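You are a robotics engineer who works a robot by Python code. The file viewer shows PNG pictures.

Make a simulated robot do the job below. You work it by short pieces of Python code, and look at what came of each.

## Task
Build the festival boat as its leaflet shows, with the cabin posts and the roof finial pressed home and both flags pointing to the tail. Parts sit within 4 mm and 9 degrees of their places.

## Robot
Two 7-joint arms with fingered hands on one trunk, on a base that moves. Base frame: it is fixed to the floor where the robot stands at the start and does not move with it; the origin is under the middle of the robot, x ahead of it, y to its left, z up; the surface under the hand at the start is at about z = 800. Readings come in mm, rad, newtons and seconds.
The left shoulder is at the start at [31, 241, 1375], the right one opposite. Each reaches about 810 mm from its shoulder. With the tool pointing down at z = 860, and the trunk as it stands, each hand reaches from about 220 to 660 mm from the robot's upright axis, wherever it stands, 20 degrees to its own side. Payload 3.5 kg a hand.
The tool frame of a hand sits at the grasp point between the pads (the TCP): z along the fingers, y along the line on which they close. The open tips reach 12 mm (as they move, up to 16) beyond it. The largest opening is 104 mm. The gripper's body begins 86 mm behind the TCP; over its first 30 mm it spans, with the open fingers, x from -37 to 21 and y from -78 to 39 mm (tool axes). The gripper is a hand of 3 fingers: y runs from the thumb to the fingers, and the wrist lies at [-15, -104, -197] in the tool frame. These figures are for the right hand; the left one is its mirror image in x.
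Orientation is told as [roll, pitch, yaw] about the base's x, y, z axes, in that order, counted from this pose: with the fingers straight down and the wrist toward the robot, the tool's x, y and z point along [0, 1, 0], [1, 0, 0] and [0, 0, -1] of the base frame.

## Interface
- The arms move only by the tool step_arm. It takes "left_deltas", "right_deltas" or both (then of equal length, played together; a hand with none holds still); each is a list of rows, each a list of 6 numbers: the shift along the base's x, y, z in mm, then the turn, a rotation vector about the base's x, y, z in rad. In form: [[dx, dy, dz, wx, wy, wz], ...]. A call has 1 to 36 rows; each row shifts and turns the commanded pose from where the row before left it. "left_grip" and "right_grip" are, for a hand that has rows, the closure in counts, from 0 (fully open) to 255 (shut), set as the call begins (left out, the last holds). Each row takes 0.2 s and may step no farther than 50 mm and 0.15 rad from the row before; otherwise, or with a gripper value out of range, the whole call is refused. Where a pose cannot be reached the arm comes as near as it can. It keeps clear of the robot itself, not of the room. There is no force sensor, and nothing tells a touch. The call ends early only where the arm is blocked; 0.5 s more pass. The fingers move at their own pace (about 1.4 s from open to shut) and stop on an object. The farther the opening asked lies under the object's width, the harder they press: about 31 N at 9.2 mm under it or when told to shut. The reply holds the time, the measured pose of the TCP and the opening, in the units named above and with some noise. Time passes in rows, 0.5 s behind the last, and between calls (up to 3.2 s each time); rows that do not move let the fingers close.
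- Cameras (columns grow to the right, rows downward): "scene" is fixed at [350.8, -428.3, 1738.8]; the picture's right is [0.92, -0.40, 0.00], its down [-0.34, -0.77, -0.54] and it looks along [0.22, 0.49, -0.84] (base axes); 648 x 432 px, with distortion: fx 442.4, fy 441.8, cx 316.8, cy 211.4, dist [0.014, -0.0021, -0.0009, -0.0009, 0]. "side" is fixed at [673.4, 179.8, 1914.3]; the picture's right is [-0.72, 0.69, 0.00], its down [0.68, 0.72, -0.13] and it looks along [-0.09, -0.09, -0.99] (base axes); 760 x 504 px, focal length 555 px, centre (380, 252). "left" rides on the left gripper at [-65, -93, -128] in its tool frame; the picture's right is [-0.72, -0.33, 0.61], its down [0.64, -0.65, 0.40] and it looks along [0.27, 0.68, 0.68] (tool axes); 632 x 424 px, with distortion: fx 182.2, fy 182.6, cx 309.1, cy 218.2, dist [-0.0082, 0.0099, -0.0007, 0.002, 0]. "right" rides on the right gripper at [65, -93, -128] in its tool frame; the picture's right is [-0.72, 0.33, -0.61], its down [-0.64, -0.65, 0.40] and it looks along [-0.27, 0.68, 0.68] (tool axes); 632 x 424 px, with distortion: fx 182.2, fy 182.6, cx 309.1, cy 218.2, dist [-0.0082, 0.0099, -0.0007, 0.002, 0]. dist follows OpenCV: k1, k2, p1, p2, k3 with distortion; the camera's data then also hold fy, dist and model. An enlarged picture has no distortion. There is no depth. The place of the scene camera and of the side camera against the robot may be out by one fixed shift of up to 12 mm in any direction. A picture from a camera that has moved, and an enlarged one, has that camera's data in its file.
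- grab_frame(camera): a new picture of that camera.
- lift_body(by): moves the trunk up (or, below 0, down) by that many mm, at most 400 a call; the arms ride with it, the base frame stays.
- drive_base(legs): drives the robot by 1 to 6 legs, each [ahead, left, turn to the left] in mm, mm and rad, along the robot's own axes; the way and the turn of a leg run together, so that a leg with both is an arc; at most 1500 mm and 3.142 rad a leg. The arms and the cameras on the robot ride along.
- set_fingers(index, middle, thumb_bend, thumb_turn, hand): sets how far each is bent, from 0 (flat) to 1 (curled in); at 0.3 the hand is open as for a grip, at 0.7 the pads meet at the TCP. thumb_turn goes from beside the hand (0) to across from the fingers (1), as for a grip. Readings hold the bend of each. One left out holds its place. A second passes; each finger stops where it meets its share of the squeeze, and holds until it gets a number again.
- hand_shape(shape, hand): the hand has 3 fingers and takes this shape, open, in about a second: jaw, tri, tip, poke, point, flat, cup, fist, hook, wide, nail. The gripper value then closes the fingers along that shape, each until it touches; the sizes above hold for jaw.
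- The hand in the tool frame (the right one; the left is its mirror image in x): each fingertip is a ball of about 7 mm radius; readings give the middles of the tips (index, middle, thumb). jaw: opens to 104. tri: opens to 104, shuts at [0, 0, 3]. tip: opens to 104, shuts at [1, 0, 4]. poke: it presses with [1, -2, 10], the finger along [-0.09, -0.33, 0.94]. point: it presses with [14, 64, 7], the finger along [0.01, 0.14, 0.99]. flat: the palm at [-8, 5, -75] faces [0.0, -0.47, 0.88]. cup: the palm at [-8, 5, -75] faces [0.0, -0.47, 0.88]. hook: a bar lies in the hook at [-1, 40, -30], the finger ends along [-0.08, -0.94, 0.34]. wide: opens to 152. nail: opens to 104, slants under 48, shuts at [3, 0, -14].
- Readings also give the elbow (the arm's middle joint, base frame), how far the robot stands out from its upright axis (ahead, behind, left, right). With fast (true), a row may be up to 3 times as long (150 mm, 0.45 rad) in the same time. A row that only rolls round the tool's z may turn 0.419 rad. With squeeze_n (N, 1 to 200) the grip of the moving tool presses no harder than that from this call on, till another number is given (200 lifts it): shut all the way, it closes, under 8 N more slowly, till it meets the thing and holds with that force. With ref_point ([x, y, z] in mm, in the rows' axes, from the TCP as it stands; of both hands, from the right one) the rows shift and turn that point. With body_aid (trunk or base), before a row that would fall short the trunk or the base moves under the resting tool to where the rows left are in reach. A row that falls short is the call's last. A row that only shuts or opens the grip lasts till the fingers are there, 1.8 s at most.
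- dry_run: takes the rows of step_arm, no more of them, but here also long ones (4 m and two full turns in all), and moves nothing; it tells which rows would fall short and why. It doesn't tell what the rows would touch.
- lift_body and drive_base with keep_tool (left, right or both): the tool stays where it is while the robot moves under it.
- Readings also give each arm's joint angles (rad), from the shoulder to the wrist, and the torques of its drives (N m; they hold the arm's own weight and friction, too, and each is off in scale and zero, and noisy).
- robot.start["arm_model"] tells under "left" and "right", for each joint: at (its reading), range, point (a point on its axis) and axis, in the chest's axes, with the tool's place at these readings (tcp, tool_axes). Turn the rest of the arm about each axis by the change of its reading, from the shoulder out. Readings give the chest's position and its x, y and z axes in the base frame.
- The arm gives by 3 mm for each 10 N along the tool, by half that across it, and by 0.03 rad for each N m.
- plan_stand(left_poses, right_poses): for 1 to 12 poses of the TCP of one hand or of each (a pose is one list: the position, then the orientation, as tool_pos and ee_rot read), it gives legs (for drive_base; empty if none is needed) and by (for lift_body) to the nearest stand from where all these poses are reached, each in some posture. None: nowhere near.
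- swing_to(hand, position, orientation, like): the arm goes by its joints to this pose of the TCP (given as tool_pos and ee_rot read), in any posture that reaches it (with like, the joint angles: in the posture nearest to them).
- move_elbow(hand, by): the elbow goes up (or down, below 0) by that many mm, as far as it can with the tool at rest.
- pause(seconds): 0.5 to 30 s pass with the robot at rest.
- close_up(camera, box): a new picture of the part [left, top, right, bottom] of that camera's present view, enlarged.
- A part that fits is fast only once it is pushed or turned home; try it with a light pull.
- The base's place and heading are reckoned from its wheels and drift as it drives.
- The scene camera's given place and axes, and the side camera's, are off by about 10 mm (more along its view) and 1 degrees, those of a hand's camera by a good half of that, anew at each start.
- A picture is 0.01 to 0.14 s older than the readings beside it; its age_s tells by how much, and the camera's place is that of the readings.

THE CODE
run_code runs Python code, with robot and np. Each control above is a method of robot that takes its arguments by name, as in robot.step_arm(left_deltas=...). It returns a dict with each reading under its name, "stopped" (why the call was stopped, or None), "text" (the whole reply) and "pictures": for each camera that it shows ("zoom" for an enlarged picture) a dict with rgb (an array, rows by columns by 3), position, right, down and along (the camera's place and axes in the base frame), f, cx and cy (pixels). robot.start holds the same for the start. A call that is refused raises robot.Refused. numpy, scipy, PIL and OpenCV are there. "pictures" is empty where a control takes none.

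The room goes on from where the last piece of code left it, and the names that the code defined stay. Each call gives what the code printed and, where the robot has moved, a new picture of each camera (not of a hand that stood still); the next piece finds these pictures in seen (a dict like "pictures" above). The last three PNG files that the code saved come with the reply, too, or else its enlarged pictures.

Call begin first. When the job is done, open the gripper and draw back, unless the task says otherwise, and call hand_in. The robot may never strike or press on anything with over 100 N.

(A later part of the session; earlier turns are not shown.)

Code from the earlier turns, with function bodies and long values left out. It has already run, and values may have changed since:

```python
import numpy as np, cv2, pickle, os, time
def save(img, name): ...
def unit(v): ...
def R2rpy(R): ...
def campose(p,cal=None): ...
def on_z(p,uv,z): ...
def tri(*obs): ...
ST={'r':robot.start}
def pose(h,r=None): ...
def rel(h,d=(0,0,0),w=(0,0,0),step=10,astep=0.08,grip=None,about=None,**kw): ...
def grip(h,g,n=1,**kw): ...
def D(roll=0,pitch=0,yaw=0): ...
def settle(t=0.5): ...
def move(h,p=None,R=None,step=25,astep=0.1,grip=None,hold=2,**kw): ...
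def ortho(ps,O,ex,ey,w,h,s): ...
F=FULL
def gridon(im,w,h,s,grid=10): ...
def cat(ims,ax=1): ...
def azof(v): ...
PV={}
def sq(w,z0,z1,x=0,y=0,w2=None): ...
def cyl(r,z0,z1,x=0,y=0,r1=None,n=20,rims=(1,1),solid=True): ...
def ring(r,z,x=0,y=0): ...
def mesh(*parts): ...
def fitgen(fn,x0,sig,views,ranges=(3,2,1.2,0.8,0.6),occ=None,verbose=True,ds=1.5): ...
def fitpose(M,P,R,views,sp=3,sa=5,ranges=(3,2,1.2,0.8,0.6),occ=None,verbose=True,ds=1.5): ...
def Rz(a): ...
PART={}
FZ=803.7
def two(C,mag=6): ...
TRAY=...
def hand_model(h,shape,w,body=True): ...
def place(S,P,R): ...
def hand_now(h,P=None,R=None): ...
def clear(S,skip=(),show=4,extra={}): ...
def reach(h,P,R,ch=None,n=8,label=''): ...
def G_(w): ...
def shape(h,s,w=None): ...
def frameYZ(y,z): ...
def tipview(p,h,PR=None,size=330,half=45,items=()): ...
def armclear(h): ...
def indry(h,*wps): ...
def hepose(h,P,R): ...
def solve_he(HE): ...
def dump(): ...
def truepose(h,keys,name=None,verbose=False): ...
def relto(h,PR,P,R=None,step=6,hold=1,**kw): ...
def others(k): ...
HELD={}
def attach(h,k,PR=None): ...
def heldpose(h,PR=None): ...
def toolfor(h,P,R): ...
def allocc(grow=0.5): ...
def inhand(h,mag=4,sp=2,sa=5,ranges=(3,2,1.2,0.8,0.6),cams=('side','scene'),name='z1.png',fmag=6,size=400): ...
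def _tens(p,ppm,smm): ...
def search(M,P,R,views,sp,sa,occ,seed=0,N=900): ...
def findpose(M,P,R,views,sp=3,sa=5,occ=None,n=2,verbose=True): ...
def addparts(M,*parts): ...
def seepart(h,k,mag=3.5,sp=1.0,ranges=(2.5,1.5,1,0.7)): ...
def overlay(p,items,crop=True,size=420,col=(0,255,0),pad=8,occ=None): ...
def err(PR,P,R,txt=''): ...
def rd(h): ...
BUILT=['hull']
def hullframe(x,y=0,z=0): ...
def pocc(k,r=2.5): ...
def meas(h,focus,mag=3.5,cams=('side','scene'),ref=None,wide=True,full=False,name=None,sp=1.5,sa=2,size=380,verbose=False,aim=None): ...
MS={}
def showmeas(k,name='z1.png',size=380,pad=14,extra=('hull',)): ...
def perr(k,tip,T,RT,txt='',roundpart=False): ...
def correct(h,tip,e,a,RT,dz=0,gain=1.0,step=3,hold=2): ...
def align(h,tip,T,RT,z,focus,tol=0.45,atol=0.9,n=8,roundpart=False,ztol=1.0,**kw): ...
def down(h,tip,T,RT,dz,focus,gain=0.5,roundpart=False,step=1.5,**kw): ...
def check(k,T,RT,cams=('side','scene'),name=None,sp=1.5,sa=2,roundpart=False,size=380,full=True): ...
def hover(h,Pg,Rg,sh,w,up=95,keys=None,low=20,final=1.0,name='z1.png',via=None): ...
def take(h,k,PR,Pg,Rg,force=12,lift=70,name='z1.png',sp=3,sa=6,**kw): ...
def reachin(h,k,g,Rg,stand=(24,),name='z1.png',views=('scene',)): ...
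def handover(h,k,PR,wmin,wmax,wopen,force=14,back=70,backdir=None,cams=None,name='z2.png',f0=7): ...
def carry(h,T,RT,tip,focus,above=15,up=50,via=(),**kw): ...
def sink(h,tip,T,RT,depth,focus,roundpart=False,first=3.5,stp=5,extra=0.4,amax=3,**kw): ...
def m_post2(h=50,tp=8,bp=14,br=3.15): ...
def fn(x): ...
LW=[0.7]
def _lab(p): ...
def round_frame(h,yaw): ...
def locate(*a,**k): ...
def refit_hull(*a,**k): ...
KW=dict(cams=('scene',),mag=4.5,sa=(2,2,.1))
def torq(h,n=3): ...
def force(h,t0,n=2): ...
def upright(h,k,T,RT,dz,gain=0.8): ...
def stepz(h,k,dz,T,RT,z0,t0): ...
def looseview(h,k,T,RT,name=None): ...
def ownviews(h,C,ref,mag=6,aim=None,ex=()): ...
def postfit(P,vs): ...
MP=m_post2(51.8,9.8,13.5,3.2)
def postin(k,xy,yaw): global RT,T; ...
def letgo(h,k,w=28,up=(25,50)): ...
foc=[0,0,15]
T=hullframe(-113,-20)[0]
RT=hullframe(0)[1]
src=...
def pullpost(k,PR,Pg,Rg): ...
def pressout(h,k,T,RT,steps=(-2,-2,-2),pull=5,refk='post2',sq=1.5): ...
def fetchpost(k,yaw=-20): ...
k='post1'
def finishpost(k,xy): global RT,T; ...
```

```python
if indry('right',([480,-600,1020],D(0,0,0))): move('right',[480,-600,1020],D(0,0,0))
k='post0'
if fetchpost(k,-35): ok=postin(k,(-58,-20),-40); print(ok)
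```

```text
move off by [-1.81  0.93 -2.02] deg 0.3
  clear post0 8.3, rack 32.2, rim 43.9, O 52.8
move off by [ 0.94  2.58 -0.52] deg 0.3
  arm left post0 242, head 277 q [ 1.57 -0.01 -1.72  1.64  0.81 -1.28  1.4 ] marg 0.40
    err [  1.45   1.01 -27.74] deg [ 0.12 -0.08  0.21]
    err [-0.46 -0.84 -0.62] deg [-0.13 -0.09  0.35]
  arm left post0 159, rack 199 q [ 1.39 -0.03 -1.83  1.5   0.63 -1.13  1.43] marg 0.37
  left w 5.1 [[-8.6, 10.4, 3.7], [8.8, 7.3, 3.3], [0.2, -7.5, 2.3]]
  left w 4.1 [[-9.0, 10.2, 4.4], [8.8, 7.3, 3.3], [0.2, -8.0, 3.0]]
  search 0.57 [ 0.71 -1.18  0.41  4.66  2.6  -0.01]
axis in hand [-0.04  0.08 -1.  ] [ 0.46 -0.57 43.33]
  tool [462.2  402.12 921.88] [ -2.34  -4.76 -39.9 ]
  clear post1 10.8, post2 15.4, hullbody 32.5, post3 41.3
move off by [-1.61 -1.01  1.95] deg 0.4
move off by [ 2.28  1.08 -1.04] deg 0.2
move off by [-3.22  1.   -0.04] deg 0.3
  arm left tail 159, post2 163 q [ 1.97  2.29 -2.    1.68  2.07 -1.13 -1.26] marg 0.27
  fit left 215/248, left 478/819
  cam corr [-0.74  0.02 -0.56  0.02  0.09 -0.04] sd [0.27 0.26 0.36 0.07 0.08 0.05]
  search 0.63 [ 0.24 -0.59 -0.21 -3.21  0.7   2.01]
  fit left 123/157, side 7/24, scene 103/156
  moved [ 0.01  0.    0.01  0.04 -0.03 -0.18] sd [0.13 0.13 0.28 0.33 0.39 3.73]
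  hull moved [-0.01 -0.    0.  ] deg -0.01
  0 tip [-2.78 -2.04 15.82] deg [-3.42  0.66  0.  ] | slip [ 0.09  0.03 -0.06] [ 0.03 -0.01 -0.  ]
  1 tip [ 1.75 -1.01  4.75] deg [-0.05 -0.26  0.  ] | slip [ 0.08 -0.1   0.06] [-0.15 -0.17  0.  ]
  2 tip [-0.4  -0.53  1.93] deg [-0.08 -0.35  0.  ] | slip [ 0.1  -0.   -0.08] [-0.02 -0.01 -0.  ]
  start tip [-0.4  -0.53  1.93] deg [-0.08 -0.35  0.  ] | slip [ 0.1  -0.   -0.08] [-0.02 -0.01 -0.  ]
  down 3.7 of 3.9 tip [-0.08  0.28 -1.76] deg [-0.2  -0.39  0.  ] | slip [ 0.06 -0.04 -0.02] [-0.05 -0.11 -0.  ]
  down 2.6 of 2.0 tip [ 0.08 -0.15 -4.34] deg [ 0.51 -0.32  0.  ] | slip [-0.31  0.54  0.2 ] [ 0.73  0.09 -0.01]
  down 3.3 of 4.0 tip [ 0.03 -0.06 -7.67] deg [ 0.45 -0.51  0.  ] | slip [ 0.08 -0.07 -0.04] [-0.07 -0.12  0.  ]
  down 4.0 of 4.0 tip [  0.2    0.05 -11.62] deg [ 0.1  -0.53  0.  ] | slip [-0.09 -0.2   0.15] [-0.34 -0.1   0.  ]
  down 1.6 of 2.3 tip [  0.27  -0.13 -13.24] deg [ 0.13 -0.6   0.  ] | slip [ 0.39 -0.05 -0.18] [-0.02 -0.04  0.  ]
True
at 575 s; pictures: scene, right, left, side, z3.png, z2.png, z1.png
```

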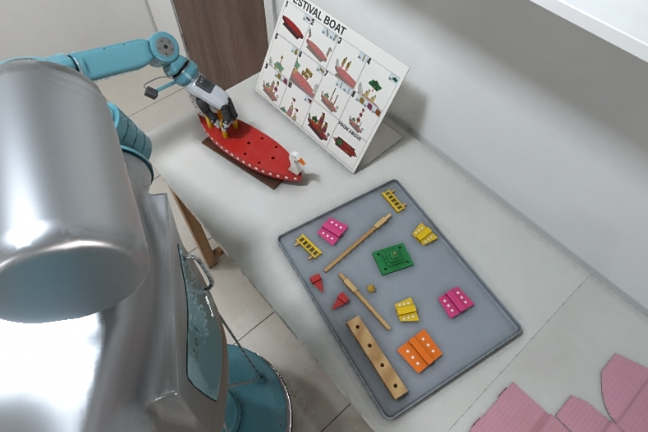

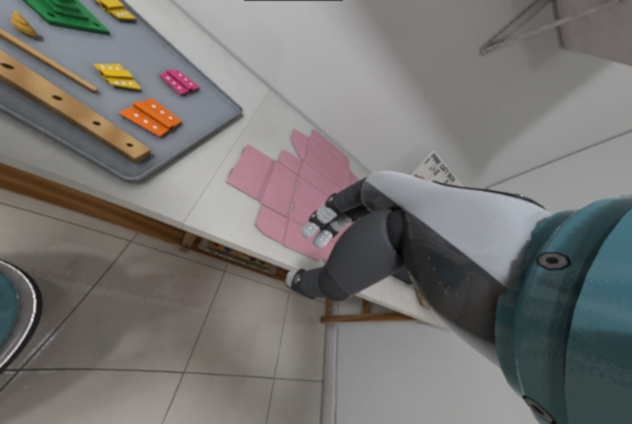

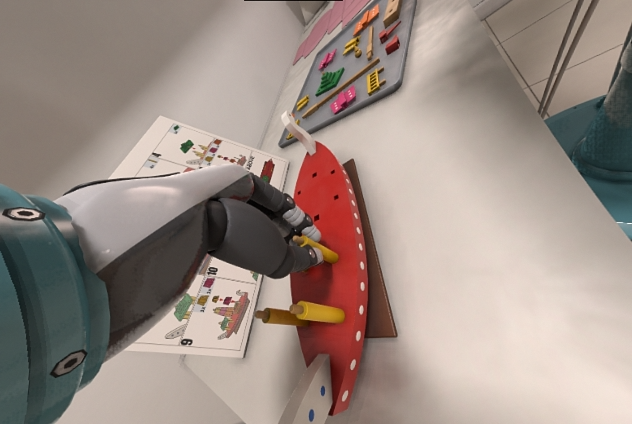

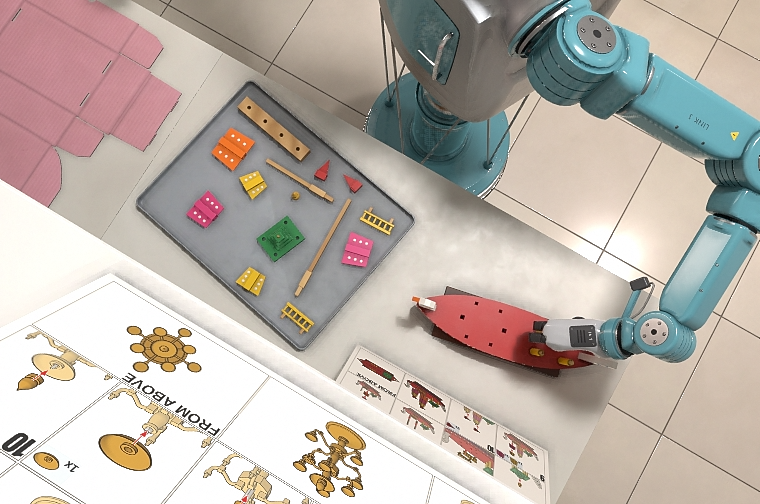

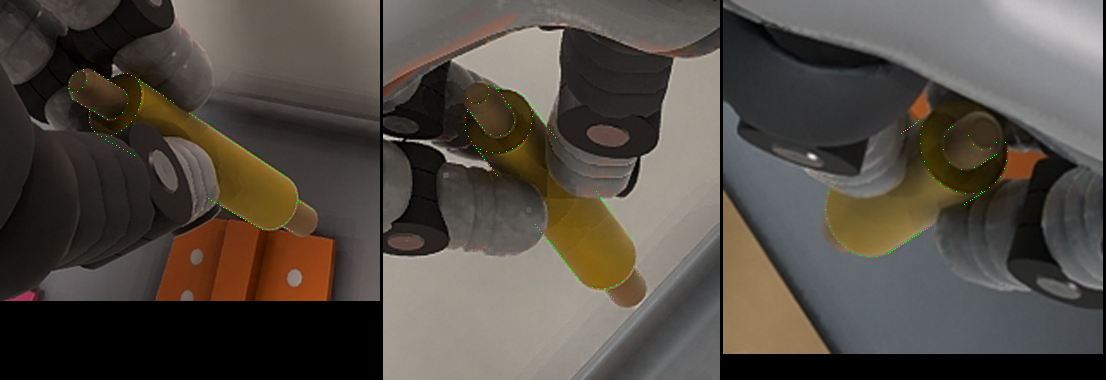

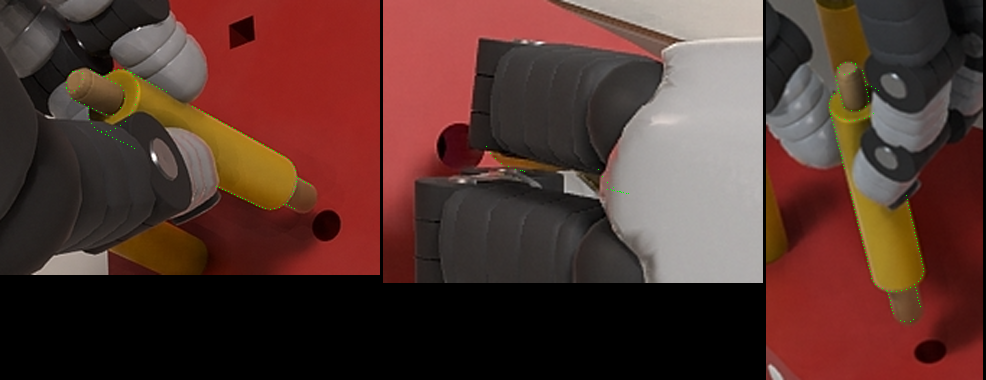

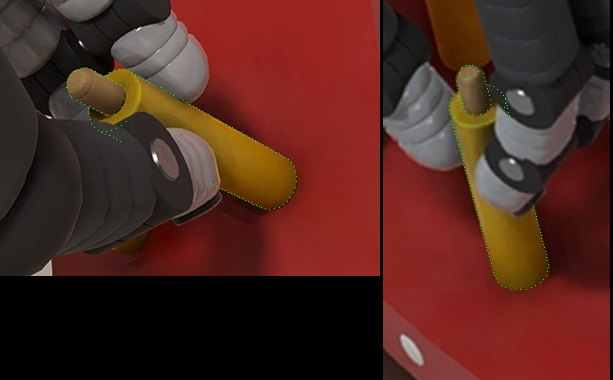

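```python
print(finishpost(k,(-58,-20)))
M,P,R=PART['roof']; Tr=hullframe(-85.5,0,52)[0]
via=[([540,380,1015.],D(0,0,-20)),([640,200,1010.],D(0,0,-15))]
for y in(-95.5,-5.5,84.5):
    print(y); reach('left',P+[0,0,12],D(0,0,y),label='pick',n=6); clear(place(hand_model('left','tri',72 if y!=-5.5 else 90),P+[0,0,11.5],D(0,0,y)))
for y in(28,-62): reach('left',Tr+[0,0,12],D(0,0,y),label='place %d'%y,n=6)
```

```text
tool dz -0.1 tip [0.23 0.21 0.26] deg [ 0.08 -0.1   0.  ] | slip [ 0.49 -0.05  0.11] [-0.13  0.44 -0.  ]
     F [ 1.83 -0.49 -5.07]
  tool dz -1.1 tip [0.31 0.24 0.27] deg [ 0.08  0.07 -0.  ] | slip [-0.02  0.11  1.02] [ 0.05  0.2  -0.  ]
     F [ 2.91 -0.82 -9.99]
  tool dz -3.6 tip [ 0.24  0.18 -2.25] deg [ 0.26  0.32 -0.  ] | slip [ 0.16  0.02 -0.11] [ 0.18  0.37 -0.  ]
     F [  4.18  -2.25 -12.36]
  PULL: hand up 3.7, part and reference up [-0.01 -0.11] F [-0.54 -1.25  2.15]
  hull moved [ 0.09 -0.15  0.  ] deg 0.02
  fit scene 146/177, left 155/176, side 40/83
  moved [-0.    0.    0.06  0.02 -0.02  0.  ] sd [0.1  0.11 0.3  0.27 0.31 0.1 ]
  post0 origin tip [0.   0.09 0.41] deg [-0.01 -0.13  0.  ] | slip
True
-95.5
pick left marg 0.92 [ 1.09  0.52 -1.21  1.08  1.7  -1.04 -1.17] elbow [ 506.  182. 1081.] n 3
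  clear table 4.7, roof 6.0, mastL 32.6, YA 46.9
-5.5
pick left marg 0.84 [ 1.15  0.58 -1.56  1.64  0.44 -1.17  1.44] elbow [ 507.  198. 1092.] n 3
  clear table 4.7, roof 5.9, YB 20.1, finial0 39.4
84.5
pick left marg 0.24 [ 1.3   0.02 -1.68  0.81  1.   -1.76  2.55] elbow [ 522.   29. 1113.] n 3
  clear table 4.7, roof 6.0, mastL 26.9, YA 48.4
place 28 left marg 0.39 [-0.49  0.41  1.16  2.12  0.77 -1.41  0.07] elbow [ 143.  275. 1000.] n 4
place -62 left marg 0.61 [ 1.21  1.95 -1.78  1.42 -0.51  1.08  1.21] elbow [ 232.  406. 1261.] n 4
at 593 s; pictures: scene, left, side, z1.png
```

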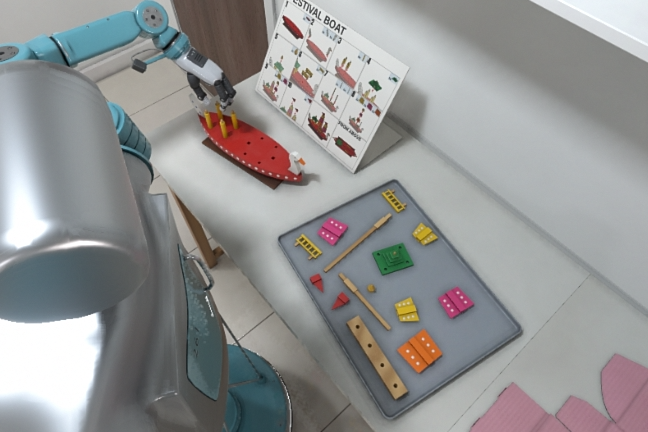

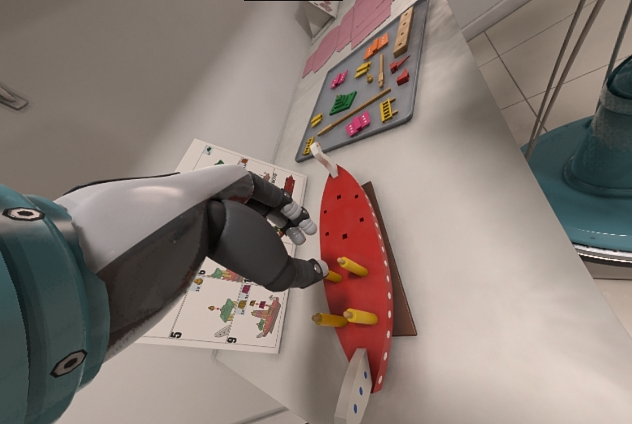

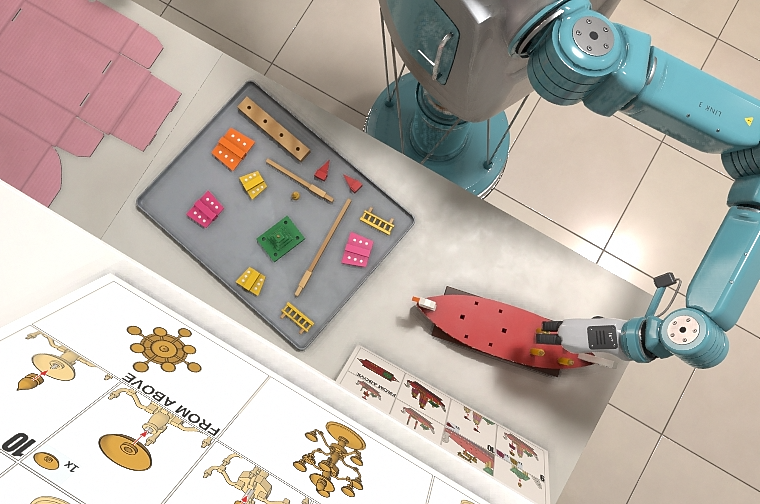

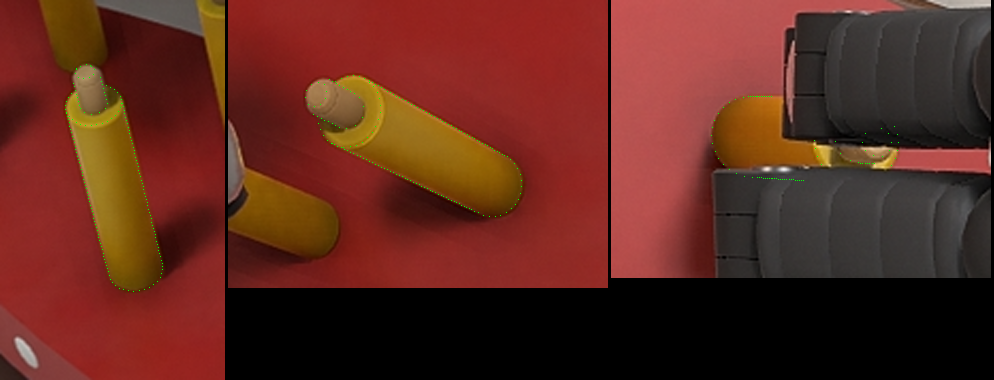

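```python
k='roof'; M,P,R=PART[k]; Rg=frameYZ(-R[:,1],[0,0,-1]); Pg=P.copy(); Pg[2]=815.6
via=[([540,380,1015.],D(0,0,-20)),([640,200,1010.],D(0,0,-30)),([690,20,970.],D(0,0,-70))]
shape('left','tri',74)
if indry('left',*via,(Pg+[0,0,70],Rg),(Pg,Rg)):
    for v in via: move('left',*v)
    move('left',Pg+[0,0,70],Rg); settle(); armclear('left'); LW[0]=0.7
    own=ownviews('left',P+[0,0,10],others('roof'),mag=3.5,aim=[640,-150,810])
    def m_roof2(t,h1,h2,h3,h4,a1,b1,a2,b2,a3,b3,pr,hr):
        return mesh(sq(78,0,t,w2=60),sq(a1,t,h1,w2=b1),sq(a2,h1,h2,w2=b2),sq(a3,h2,h3,w2=b3),cyl(pr,h3,h4-1,n=10,rims=(1,0)),cyl(pr,h4-1,h4,r1=pr-0.9,n=10,rims=(0,1)),*[ring(hr,t,x,y) for x in(-27.5,27.5) for y in(-20,20)])
    s0=np.array([8,13.5,20,27,35,40,35,29,26,17.4,17.4,2.5,3.7]); P0=P*[1,1,0]+[0,0,FZ]; R00=Rz(azof(R[:,0])); vs=[own]+list(PV['roof'][:2])
    def fn(x):
        M=m_roof2(*x[3:]); return M,M[0]@(Rz(x[2])@R00).T+P0+[x[0],x[1],0]
    x,sd=fitgen(fn,np.r_[0,0,0,s0],np.r_[1,1,1,np.ones(13)],vs,(1.5,1,0.6),allocc(),ds=1); print(x)
    PART[k]=[fn(x)[0],P0+[x[0],x[1],0],Rz(x[2])@R00]; save(cat([overlay(v,[PART[k]],size=500) for v in vs[:2]]),'z2.png')
    PR=hover('left',Pg,Rg,'tri',74,up=70,low=20,final=0.5)
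```

```text
move off by [ 2.16  0.07 -2.05] deg 0.2
move off by [ 1.91 -1.54  2.15] deg 0.3
  arm left head 160, leaf 180 q [ 1.36  0.62 -1.56  1.24  1.96 -0.94 -1.08] marg 0.90
  fit left 755/1001, side 198/198, scene 590/835
[ 0.01  0.01  0.02  7.77 13.87 19.93 27.05 34.99 39.87 35.84 28.43 26.08 17.34 17.26  2.51  3.73]
  clear table 4.5, roof 6.9, mastL 31.7, YA 46.2
move off by [1.66 1.28 1.95] deg 0.2
  arm left head 161, leaf 181 q [ 1.36  0.62 -1.55  1.23  1.96 -0.94 -1.08] marg 0.90
move off by [-1.34  0.39 -2.85] deg 0.4
    err [ -0.84   1.32 -17.33] deg [ 0.27 -0.58 -0.44]
    err [-0.07 -0.17 -1.07] deg [-0.27  0.12  0.06]
  arm left head 119, mastL 149 q [ 1.22  0.53 -1.51  1.06  1.96 -0.9  -1.24] marg 0.90
at 607 s; pictures: scene, left, side, z2.png, z1.png
```

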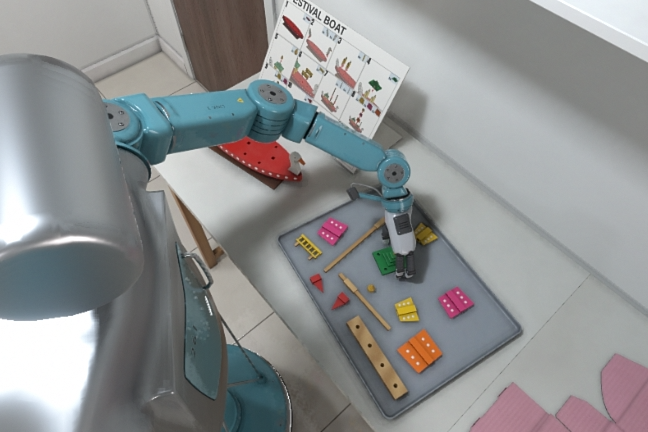

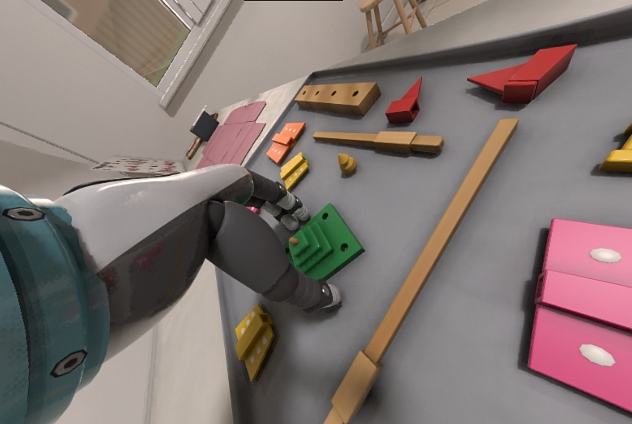

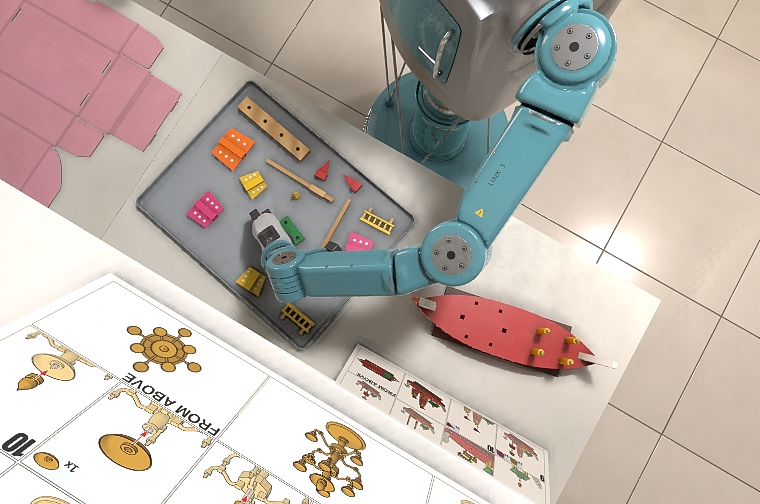

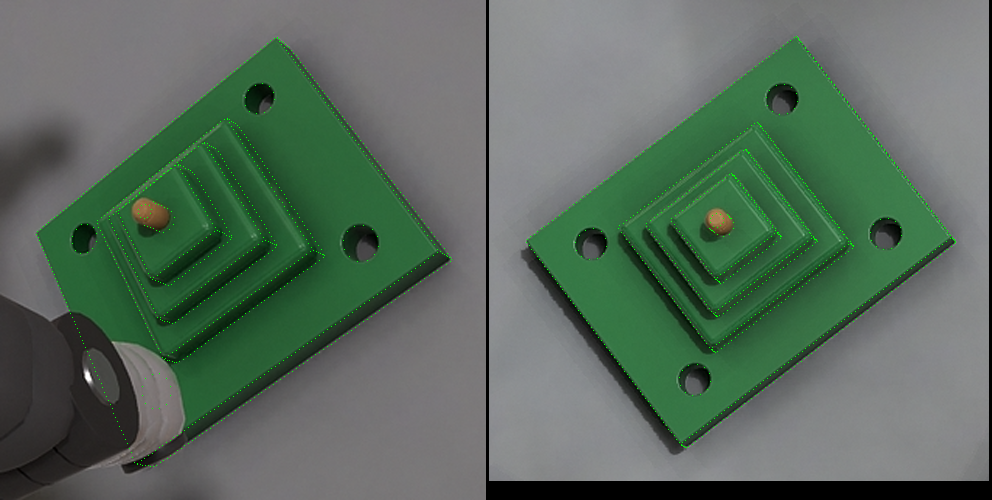

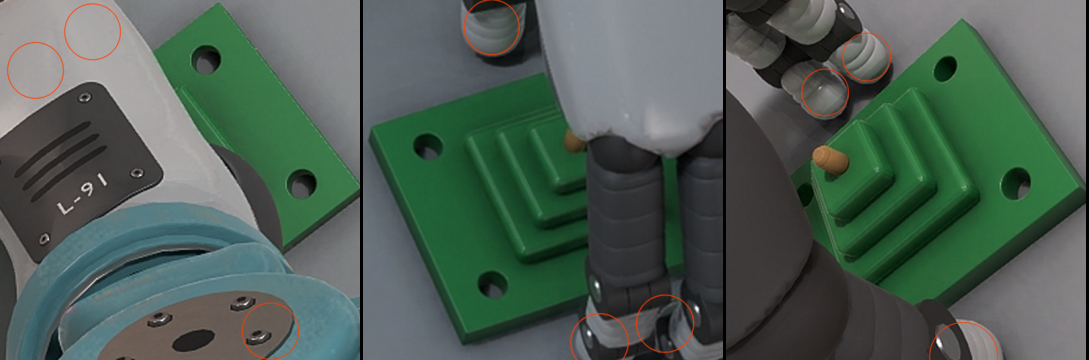

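```python
Cf=np.array([620,-123,815.]); vf=ownviews('left',Cf,others('roof'),mag=6,aim=[620,-100,810]); FV=[vf]+list(PV['fin'][:2])
u=unit(np.cross(campose(vf)[0]-Cf,[0,0,1])); print(campose(vf)[0]-Cf)
save(cat([gridon(ortho(vf,Cf+[0,0,20]+u*20,-u,[0,0,-1],40,40,12),40,40,12,5)]),'z2.png')
LW[0]=0.4
take('left','roof',PR,Pg-[0,0,0.5],Rg,force=10,lift=60,sp=2,sa=3); print(HELD['left'][2])
```

```text
[ 27.33 146.18 125.26]
  left w 60.7 [[-9.2, 35.3, 3.8], [9.2, 35.4, 3.6], [0.2, -38.6, 4.3]]
  left w 54.1 [[-8.7, 34.2, 4.1], [9.1, 33.7, 3.5], [-0.1, -36.5, 2.4]]
  search 0.43 [-1.63  1.71  0.67 -0.14  0.74  0.36]
  fit left 360/535, side 142/152, scene 195/418
  moved [ 0.01  0.01 -0.03 -0.02 -0.   -0.  ] sd [0.09 0.12 0.21 0.4  0.41 0.21]
  in hand [-0.86 -0.72 12.46] change [-0.88 -0.7   1.06] [-0.31 -0.87 -0.67] tool-read [-0.71  1.12  1.62]
[[ 1.   -0.01  0.02]
 [-0.01 -1.   -0.01]
 [ 0.02  0.01 -1.  ]]
at 613 s; pictures: scene, left, side, z2.png, z1.png
```

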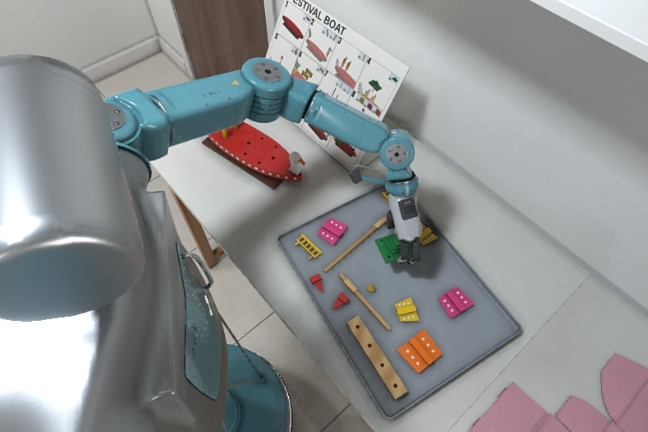

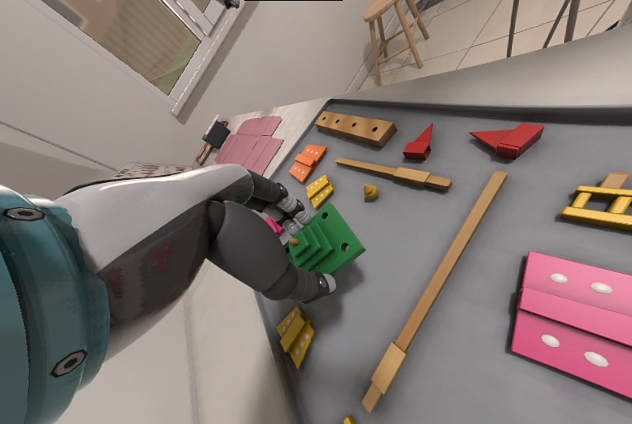

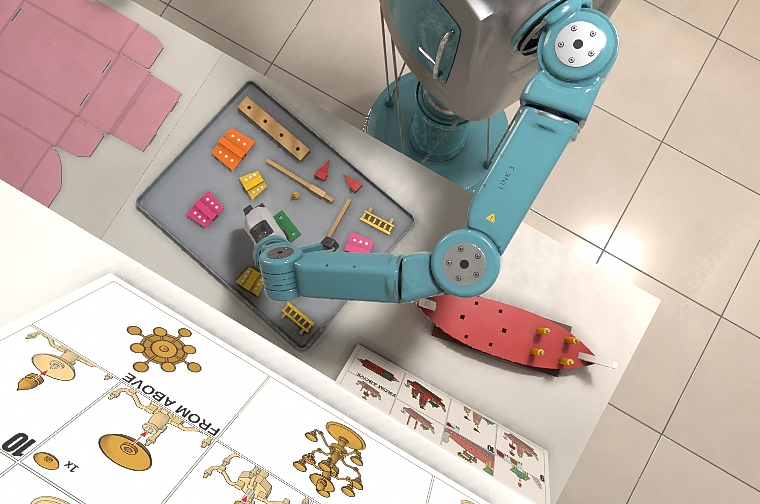

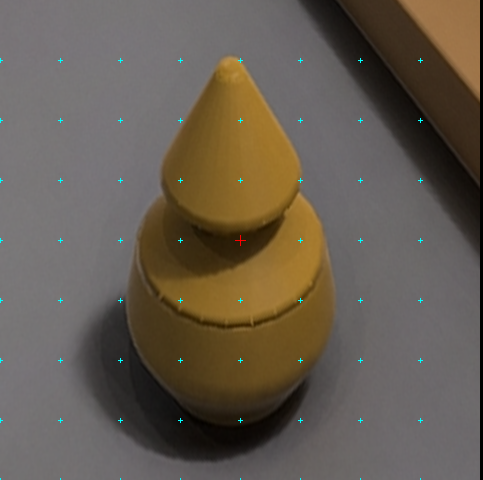

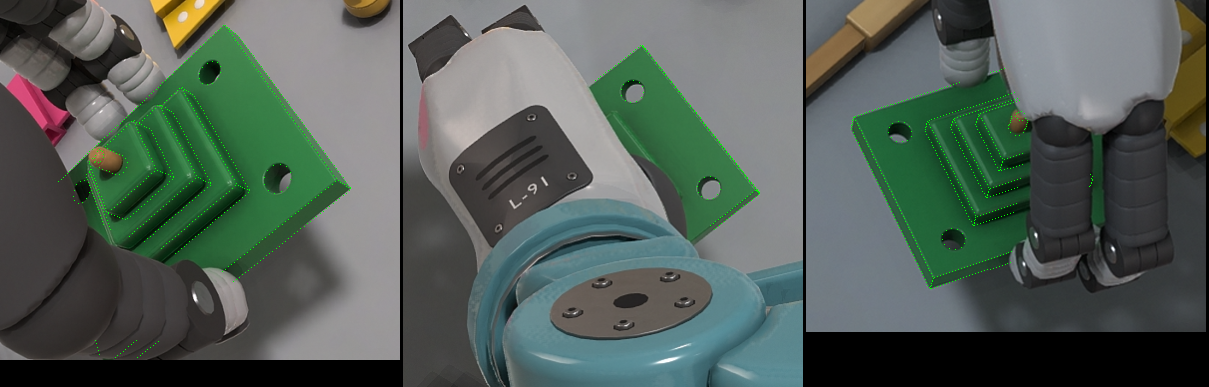

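```python
T,RH=hullframe(-85.5,0,61.6); RT=RH@Rz(180); tip=[0,0,0]; foc=[0,0,8]; KW=dict(mag=3.0)
via=[([690,20,980.],D(0,0,-60)),([650,200,1000.],D(0,0,-15)),([560,370,1000.],D(0,0,15))]
if carry('left',T,RT,tip,foc,above=14,up=50,via=via,**KW):
    ok=align('left',tip,T,RT,2.2,foc,tol=0.5,atol=0.7,**KW); showmeas('roof')
```

```text
tool [468.56 433.7  938.24] [ 0.87  0.33 27.6 ]
  clear post1 15.5, post3 15.5, post2 21.7, post0 23.2
move off by [-0.96  1.23  1.96] deg 0.3
move off by [ 1.11 -3.12 -1.94] deg 0.4
move off by [-0.22  3.63  1.16] deg 0.1
  arm left post2 191, post0 194 q [ 1.69  2.37 -1.92  2.15  0.93 -0.76  0.72] marg 0.19
  fit left 380/497, left 464/682
  cam corr [ 0.2  -0.12 -0.1  -0.    0.01  0.01] sd [0.27 0.3  0.22 0.07 0.07 0.04]
  search 0.04 [ 5.19  2.12 -3.43  1.91  2.46  3.25]
  fit left 81/718, side 63/466, scene 64/720
  moved [-0.15  0.62 -0.57 -0.83 -0.01 -0.37] sd [0.26 0.3  0.47 0.79 1.35 0.66]
  0 tip [ 1.26 -5.47 10.41] deg [ 1.64 -2.82  2.55] | slip [ 0.54 -5.39 -4.15] [ 1.82 -2.76  2.73]
  1 tip [-0.4   1.32  5.62] deg [-0.25 -0.14 -0.05] | slip [-0.23  0.24 -0.19] [-0.08  0.1  -0.32]
  2 tip [ 0.13 -0.04  2.64] deg [-0.09  0.1   0.39] | slip [-0.16 -0.39  0.02] [0.11 0.28 0.34]
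at 637 s; pictures: scene, left, side, z2.png, z1.png
```

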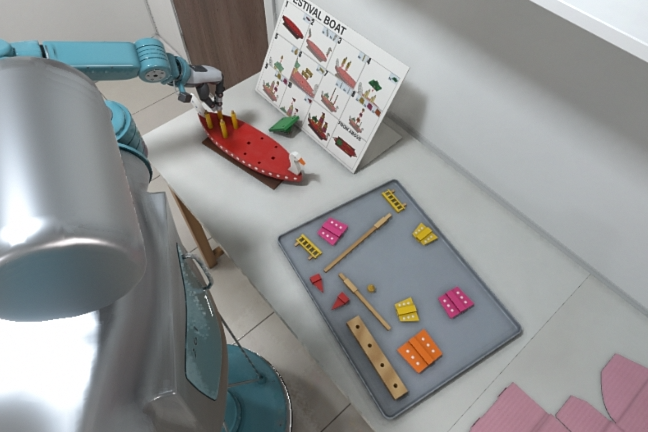

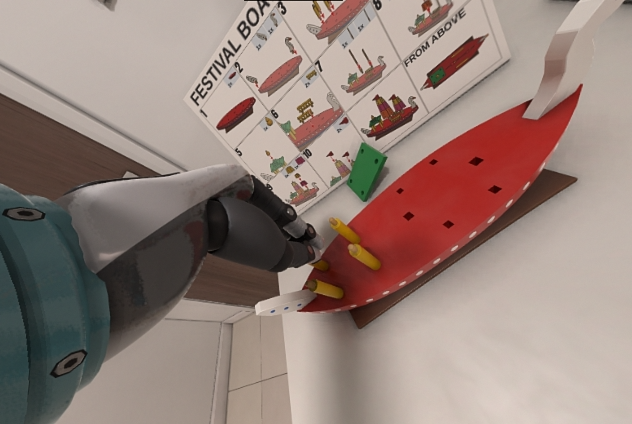

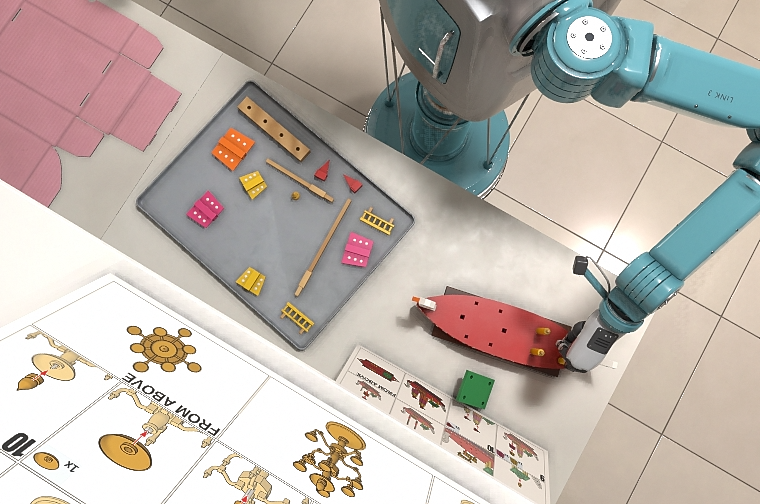

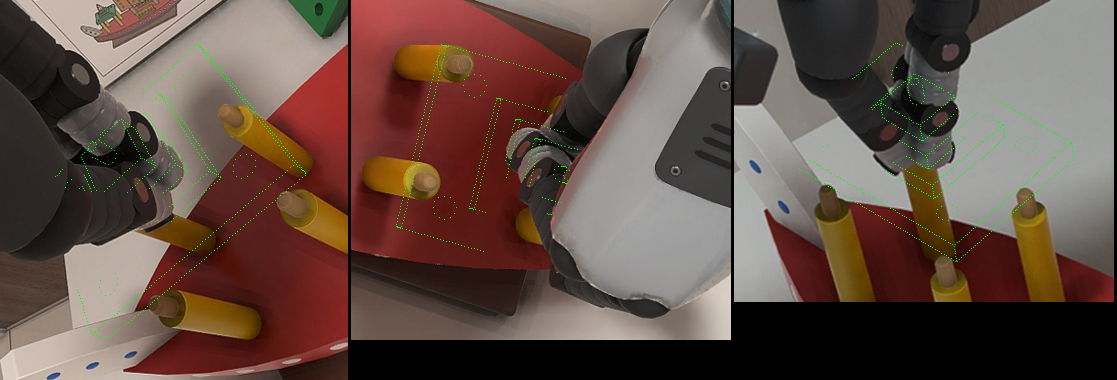

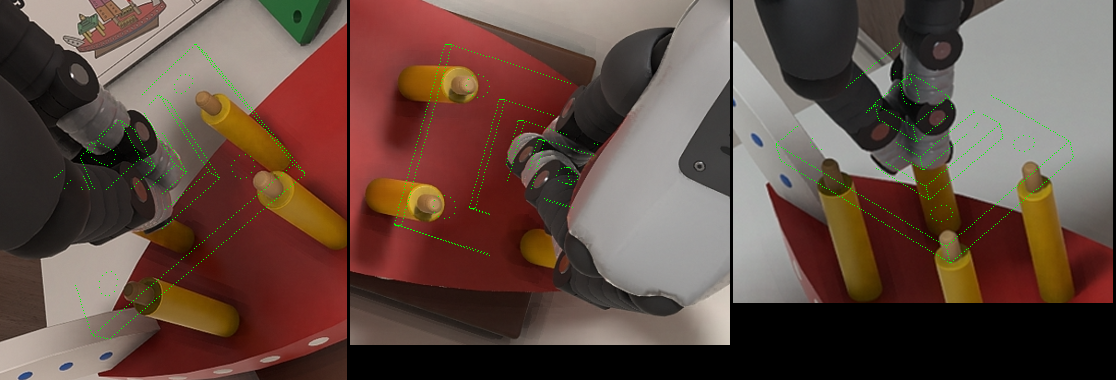

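```python
rd('left'); HELD.pop('left'); rel('left',[0,0,70],step=12); shape('left','tri',60)
move('left',[520,400,1010],D(0,0,10)); settle()
refit_hull(sp=2); LW[0]=0.7; check('head',*hullframe(155)); check('tail',*hullframe(-155))
C=on_z(F['side'],(476,388),825); print(C)
vs=two(C)+[ownviews('left',C,BUILT,mag=5)]
save(cat([v['rgb'] for v in vs]),'z1.png')
```

```text
left w 0.0 [[-7.9, 0.3, 3.0], [9.0, 2.1, 3.8], [1.1, -6.0, 2.8]]
  hull moved [-0.03 -0.03  0.  ] deg 0.04
  fit side 263/401, scene 282/449
  moved [-0.01  0.02  0.   -0.03 -0.01 -0.04] sd [0.09 0.15 0.25 0.2  0.18 0.39]
  head origin tip [ 1.06 -0.04  0.45] deg [-0.07 -0.08 -0.87] | slip
  fit side 62/107, scene 187/272
  moved [-0.01 -0.04  0.01 -0.03 -0.08 -0.21] sd [0.15 0.58 0.44 1.17 0.53 0.73]
  tail origin tip [ 0.28 -0.13  1.15] deg [ 0.27 -1.71 -0.17] | slip
[623.79 397.09 825.  ]
at 643 s; pictures: scene, left, side
```

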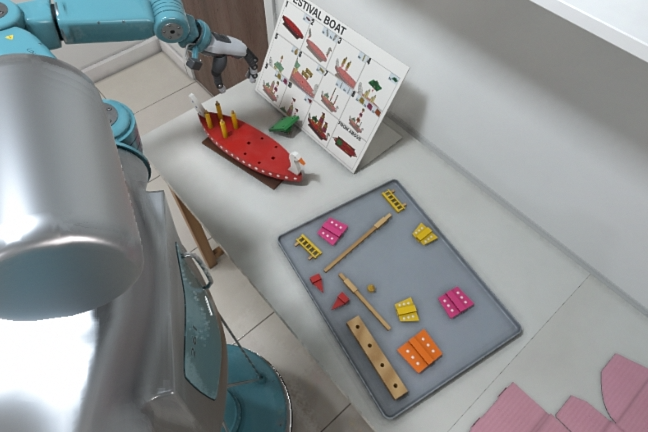

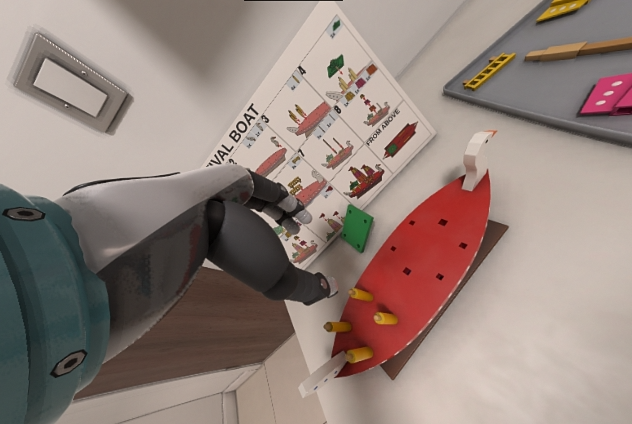

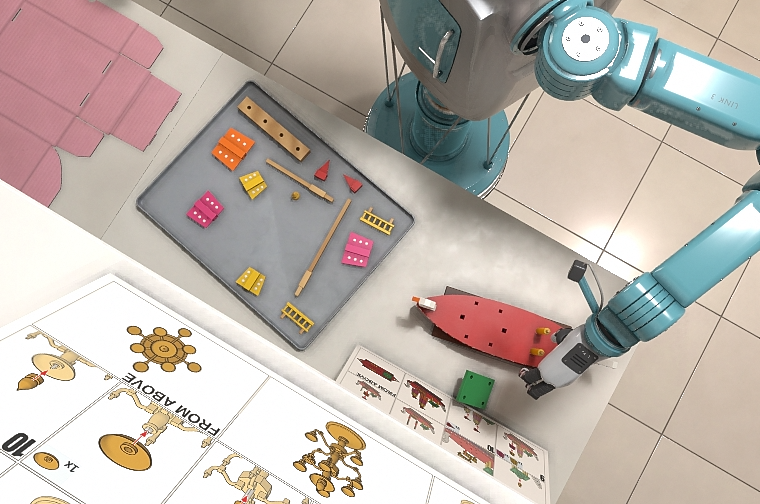

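View /workdir/runs/start0/z1.png

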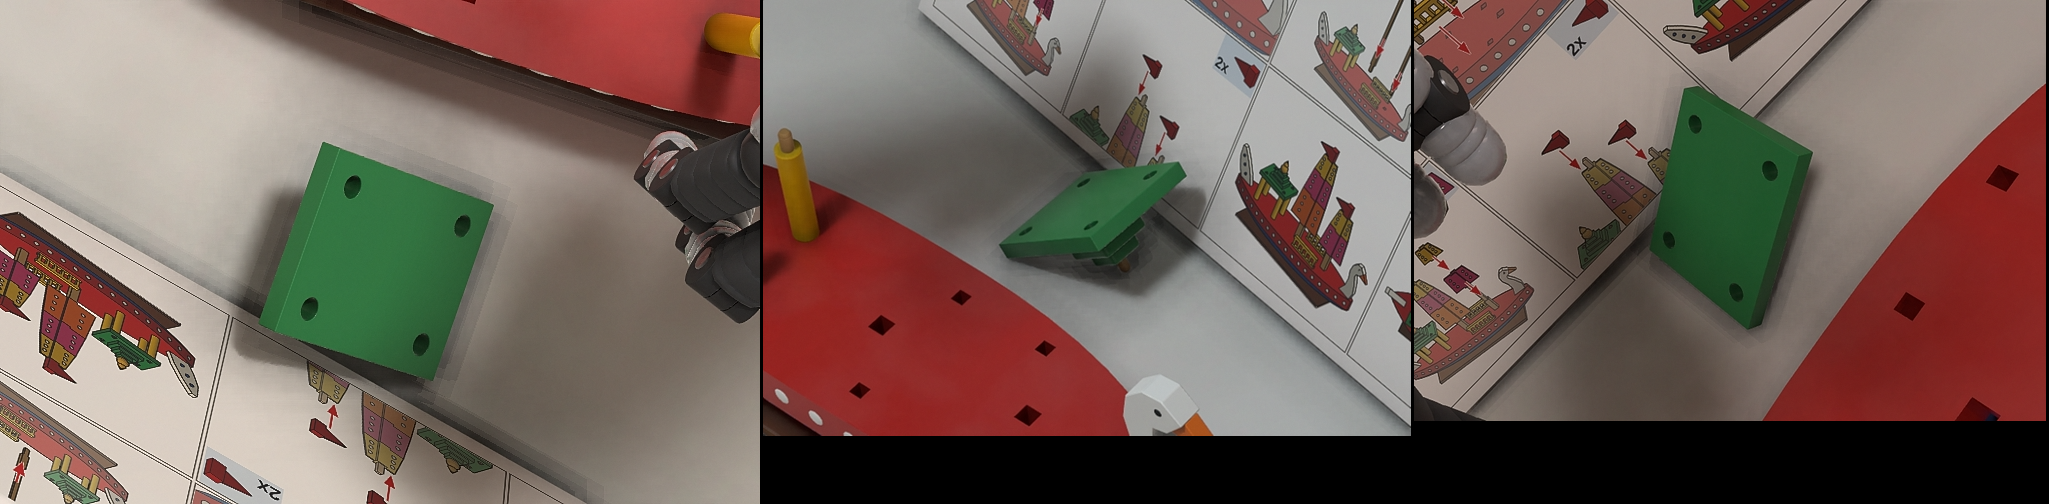

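```python
H4=[tri((vs[0],a),(vs[1],b),(vs[2],c)) for a,b,c in [((352,186),(328,225),(356,170)),((462,225),(263,230),(322,291)),((421,344),(320,182),(255,240)),((310,308),(387,175),(280,123))]]
for h_ in H4: print(h_)
H4=np.array([h_[0] for h_ in H4]); a_=(H4[0]+H4[3]-H4[1]-H4[2])/2; b_=(H4[2]+H4[3]-H4[0]-H4[1])/2; print(np.linalg.norm(a_),np.linalg.norm(b_))
M=addparts(PART['roof'][0],*[ring(3.7,0,x,y) for x in(-27.5,27.5) for y in(-20,20)])
n_=unit(np.cross(a_,b_)); n_*=-np.sign(n_[2])
x_=unit(a_ if np.linalg.norm(a_)>np.linalg.norm(b_) else b_); x_=unit(x_-n_*(x_@n_)); R=np.stack([x_,np.cross(n_,x_),n_],1)
PART['roof']=[M,H4.mean(0),R]; M0=M; Mfree=(M[0],M[1],M[2])
P,R=fitpose(tuple(list(M)),H4.mean(0),R,vs,1.5,2,(2,1.2,0.7),allocc()); PART['roof']=[M,P,R]; print(P,R,'lowest',(M[0]@R.T+P)[:,2].min(),'pin',P+R@[0,0,35])
save(cat([overlay(v,[[tuple(list(M)),P,R]],size=450) for v in vs]),'z1.png')
```

```text
(array([616.94, 372.31, 846.94]), [0.06935968924459068, 0.28064684134808104, 0.26574127777919326])
(array([598.1 , 411.3 , 814.01]), [0.1317328038852735, 0.39186758588099024, 0.40526292554318993])
(array([633.98, 429.1 , 813.09]), [0.0979904291317013, 0.4308956894257682, 0.47960722398650685])
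(array([652.96, 389.77, 847.1 ]), [0.2542060665046045, 0.24719009919439125, 0.04526162210304675])
54.87490637903426 40.04136611283619
  fit side 336/336, scene 328/419, left 260/336
  moved [ 0.11  0.07 -0.08 -0.22 -0.29 -0.06] sd [0.08 0.1  0.16 0.12 0.18 0.14]
[625.57 400.73 830.17] [[ 0.34 -0.9   0.27]
 [-0.71 -0.43 -0.55]
 [ 0.61  0.   -0.79]] lowest 800.0764108700092 pin [634.85 381.33 802.55]
at 643 s; pictures: z1.png
```

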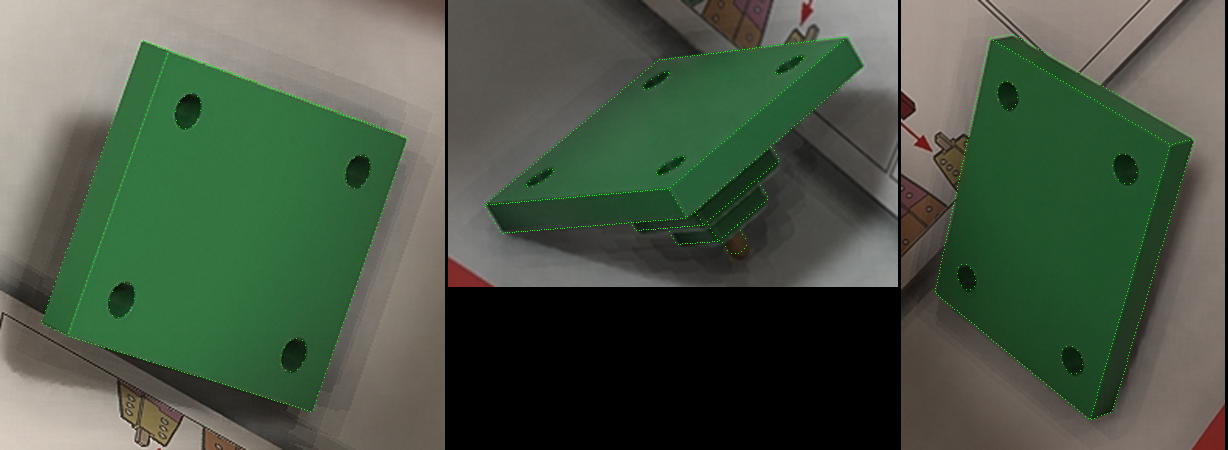

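```python
k='roof'; M,P,R=PART[k]; Rg=frameYZ(R[:,2],-R[:,0]); Pg=P+R@[32.8,0,4.5]; print(Pg,np.degrees(R2rpy(Rg)))
for s in(0,20,45): clear(place(hand_model('left','tri',26),Pg-Rg[:,2]*s,Rg),show=5)
qs=reach('left',Pg,Rg,label='pinch')
TRAY=[x for x in TRAY if x!='roof']
pre=Pg-Rg[:,2]*35
shape('left','tri',26)
via=[([590,330,1020.],D(0,0,-30)),(pre+[0,0,130],Rg)]
for v in via: clear(hand_now('left',*v))
if indry('left',*via,(pre,Rg),(Pg,Rg)):
    for v in via: move('left',*v)
    armclear('left'); move('left',pre,Rg,step=12); settle(); armclear('left')
    PR,p=seepart('left',k); err(PR,Pg,Rg); save(cat([tipview(v,'left',PR,size=400,half=60) for v in [p]+two(pre)]),'z1.png')
```

```text
[637.95 374.89 846.77] [ -0.03  52.1  -64.44]
  clear roof 6.9, leaf 16.4, table 19.5, hullbody 54.5, head 91.1
  clear roof 11.9, leaf 20.3, table 31.8, hullbody 56.9, head 87.9
  clear leaf 25.2, roof 31.6, table 47.2, hullbody 61.6, head 86.8
pinch left marg 0.65 [ 1.13  1.13 -1.4   1.18  1.28 -1.36 -0.81] elbow [ 435.  334. 1159.] n 6
  clear head 123.9, post1 141.8, leaf 150.9, post0 153.8
  clear leaf 82.5, head 113.9, roof 123.5, hullbody 138.5
  arm left leaf 143, head 243 q [ 1.54  1.22 -1.51  1.39  1.35 -1.7  -0.76] marg 0.31
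move off by [-0.08  1.9  -2.01] deg 0.3
  arm left leaf 77, head 142 q [ 1.32  1.11 -1.61  1.23  1.35 -1.36 -0.74] marg 0.64
    err [ -0.     0.88 -33.64] deg [-0.06  0.32 -0.12]
at 653 s; pictures: scene, left, side, z1.png
```

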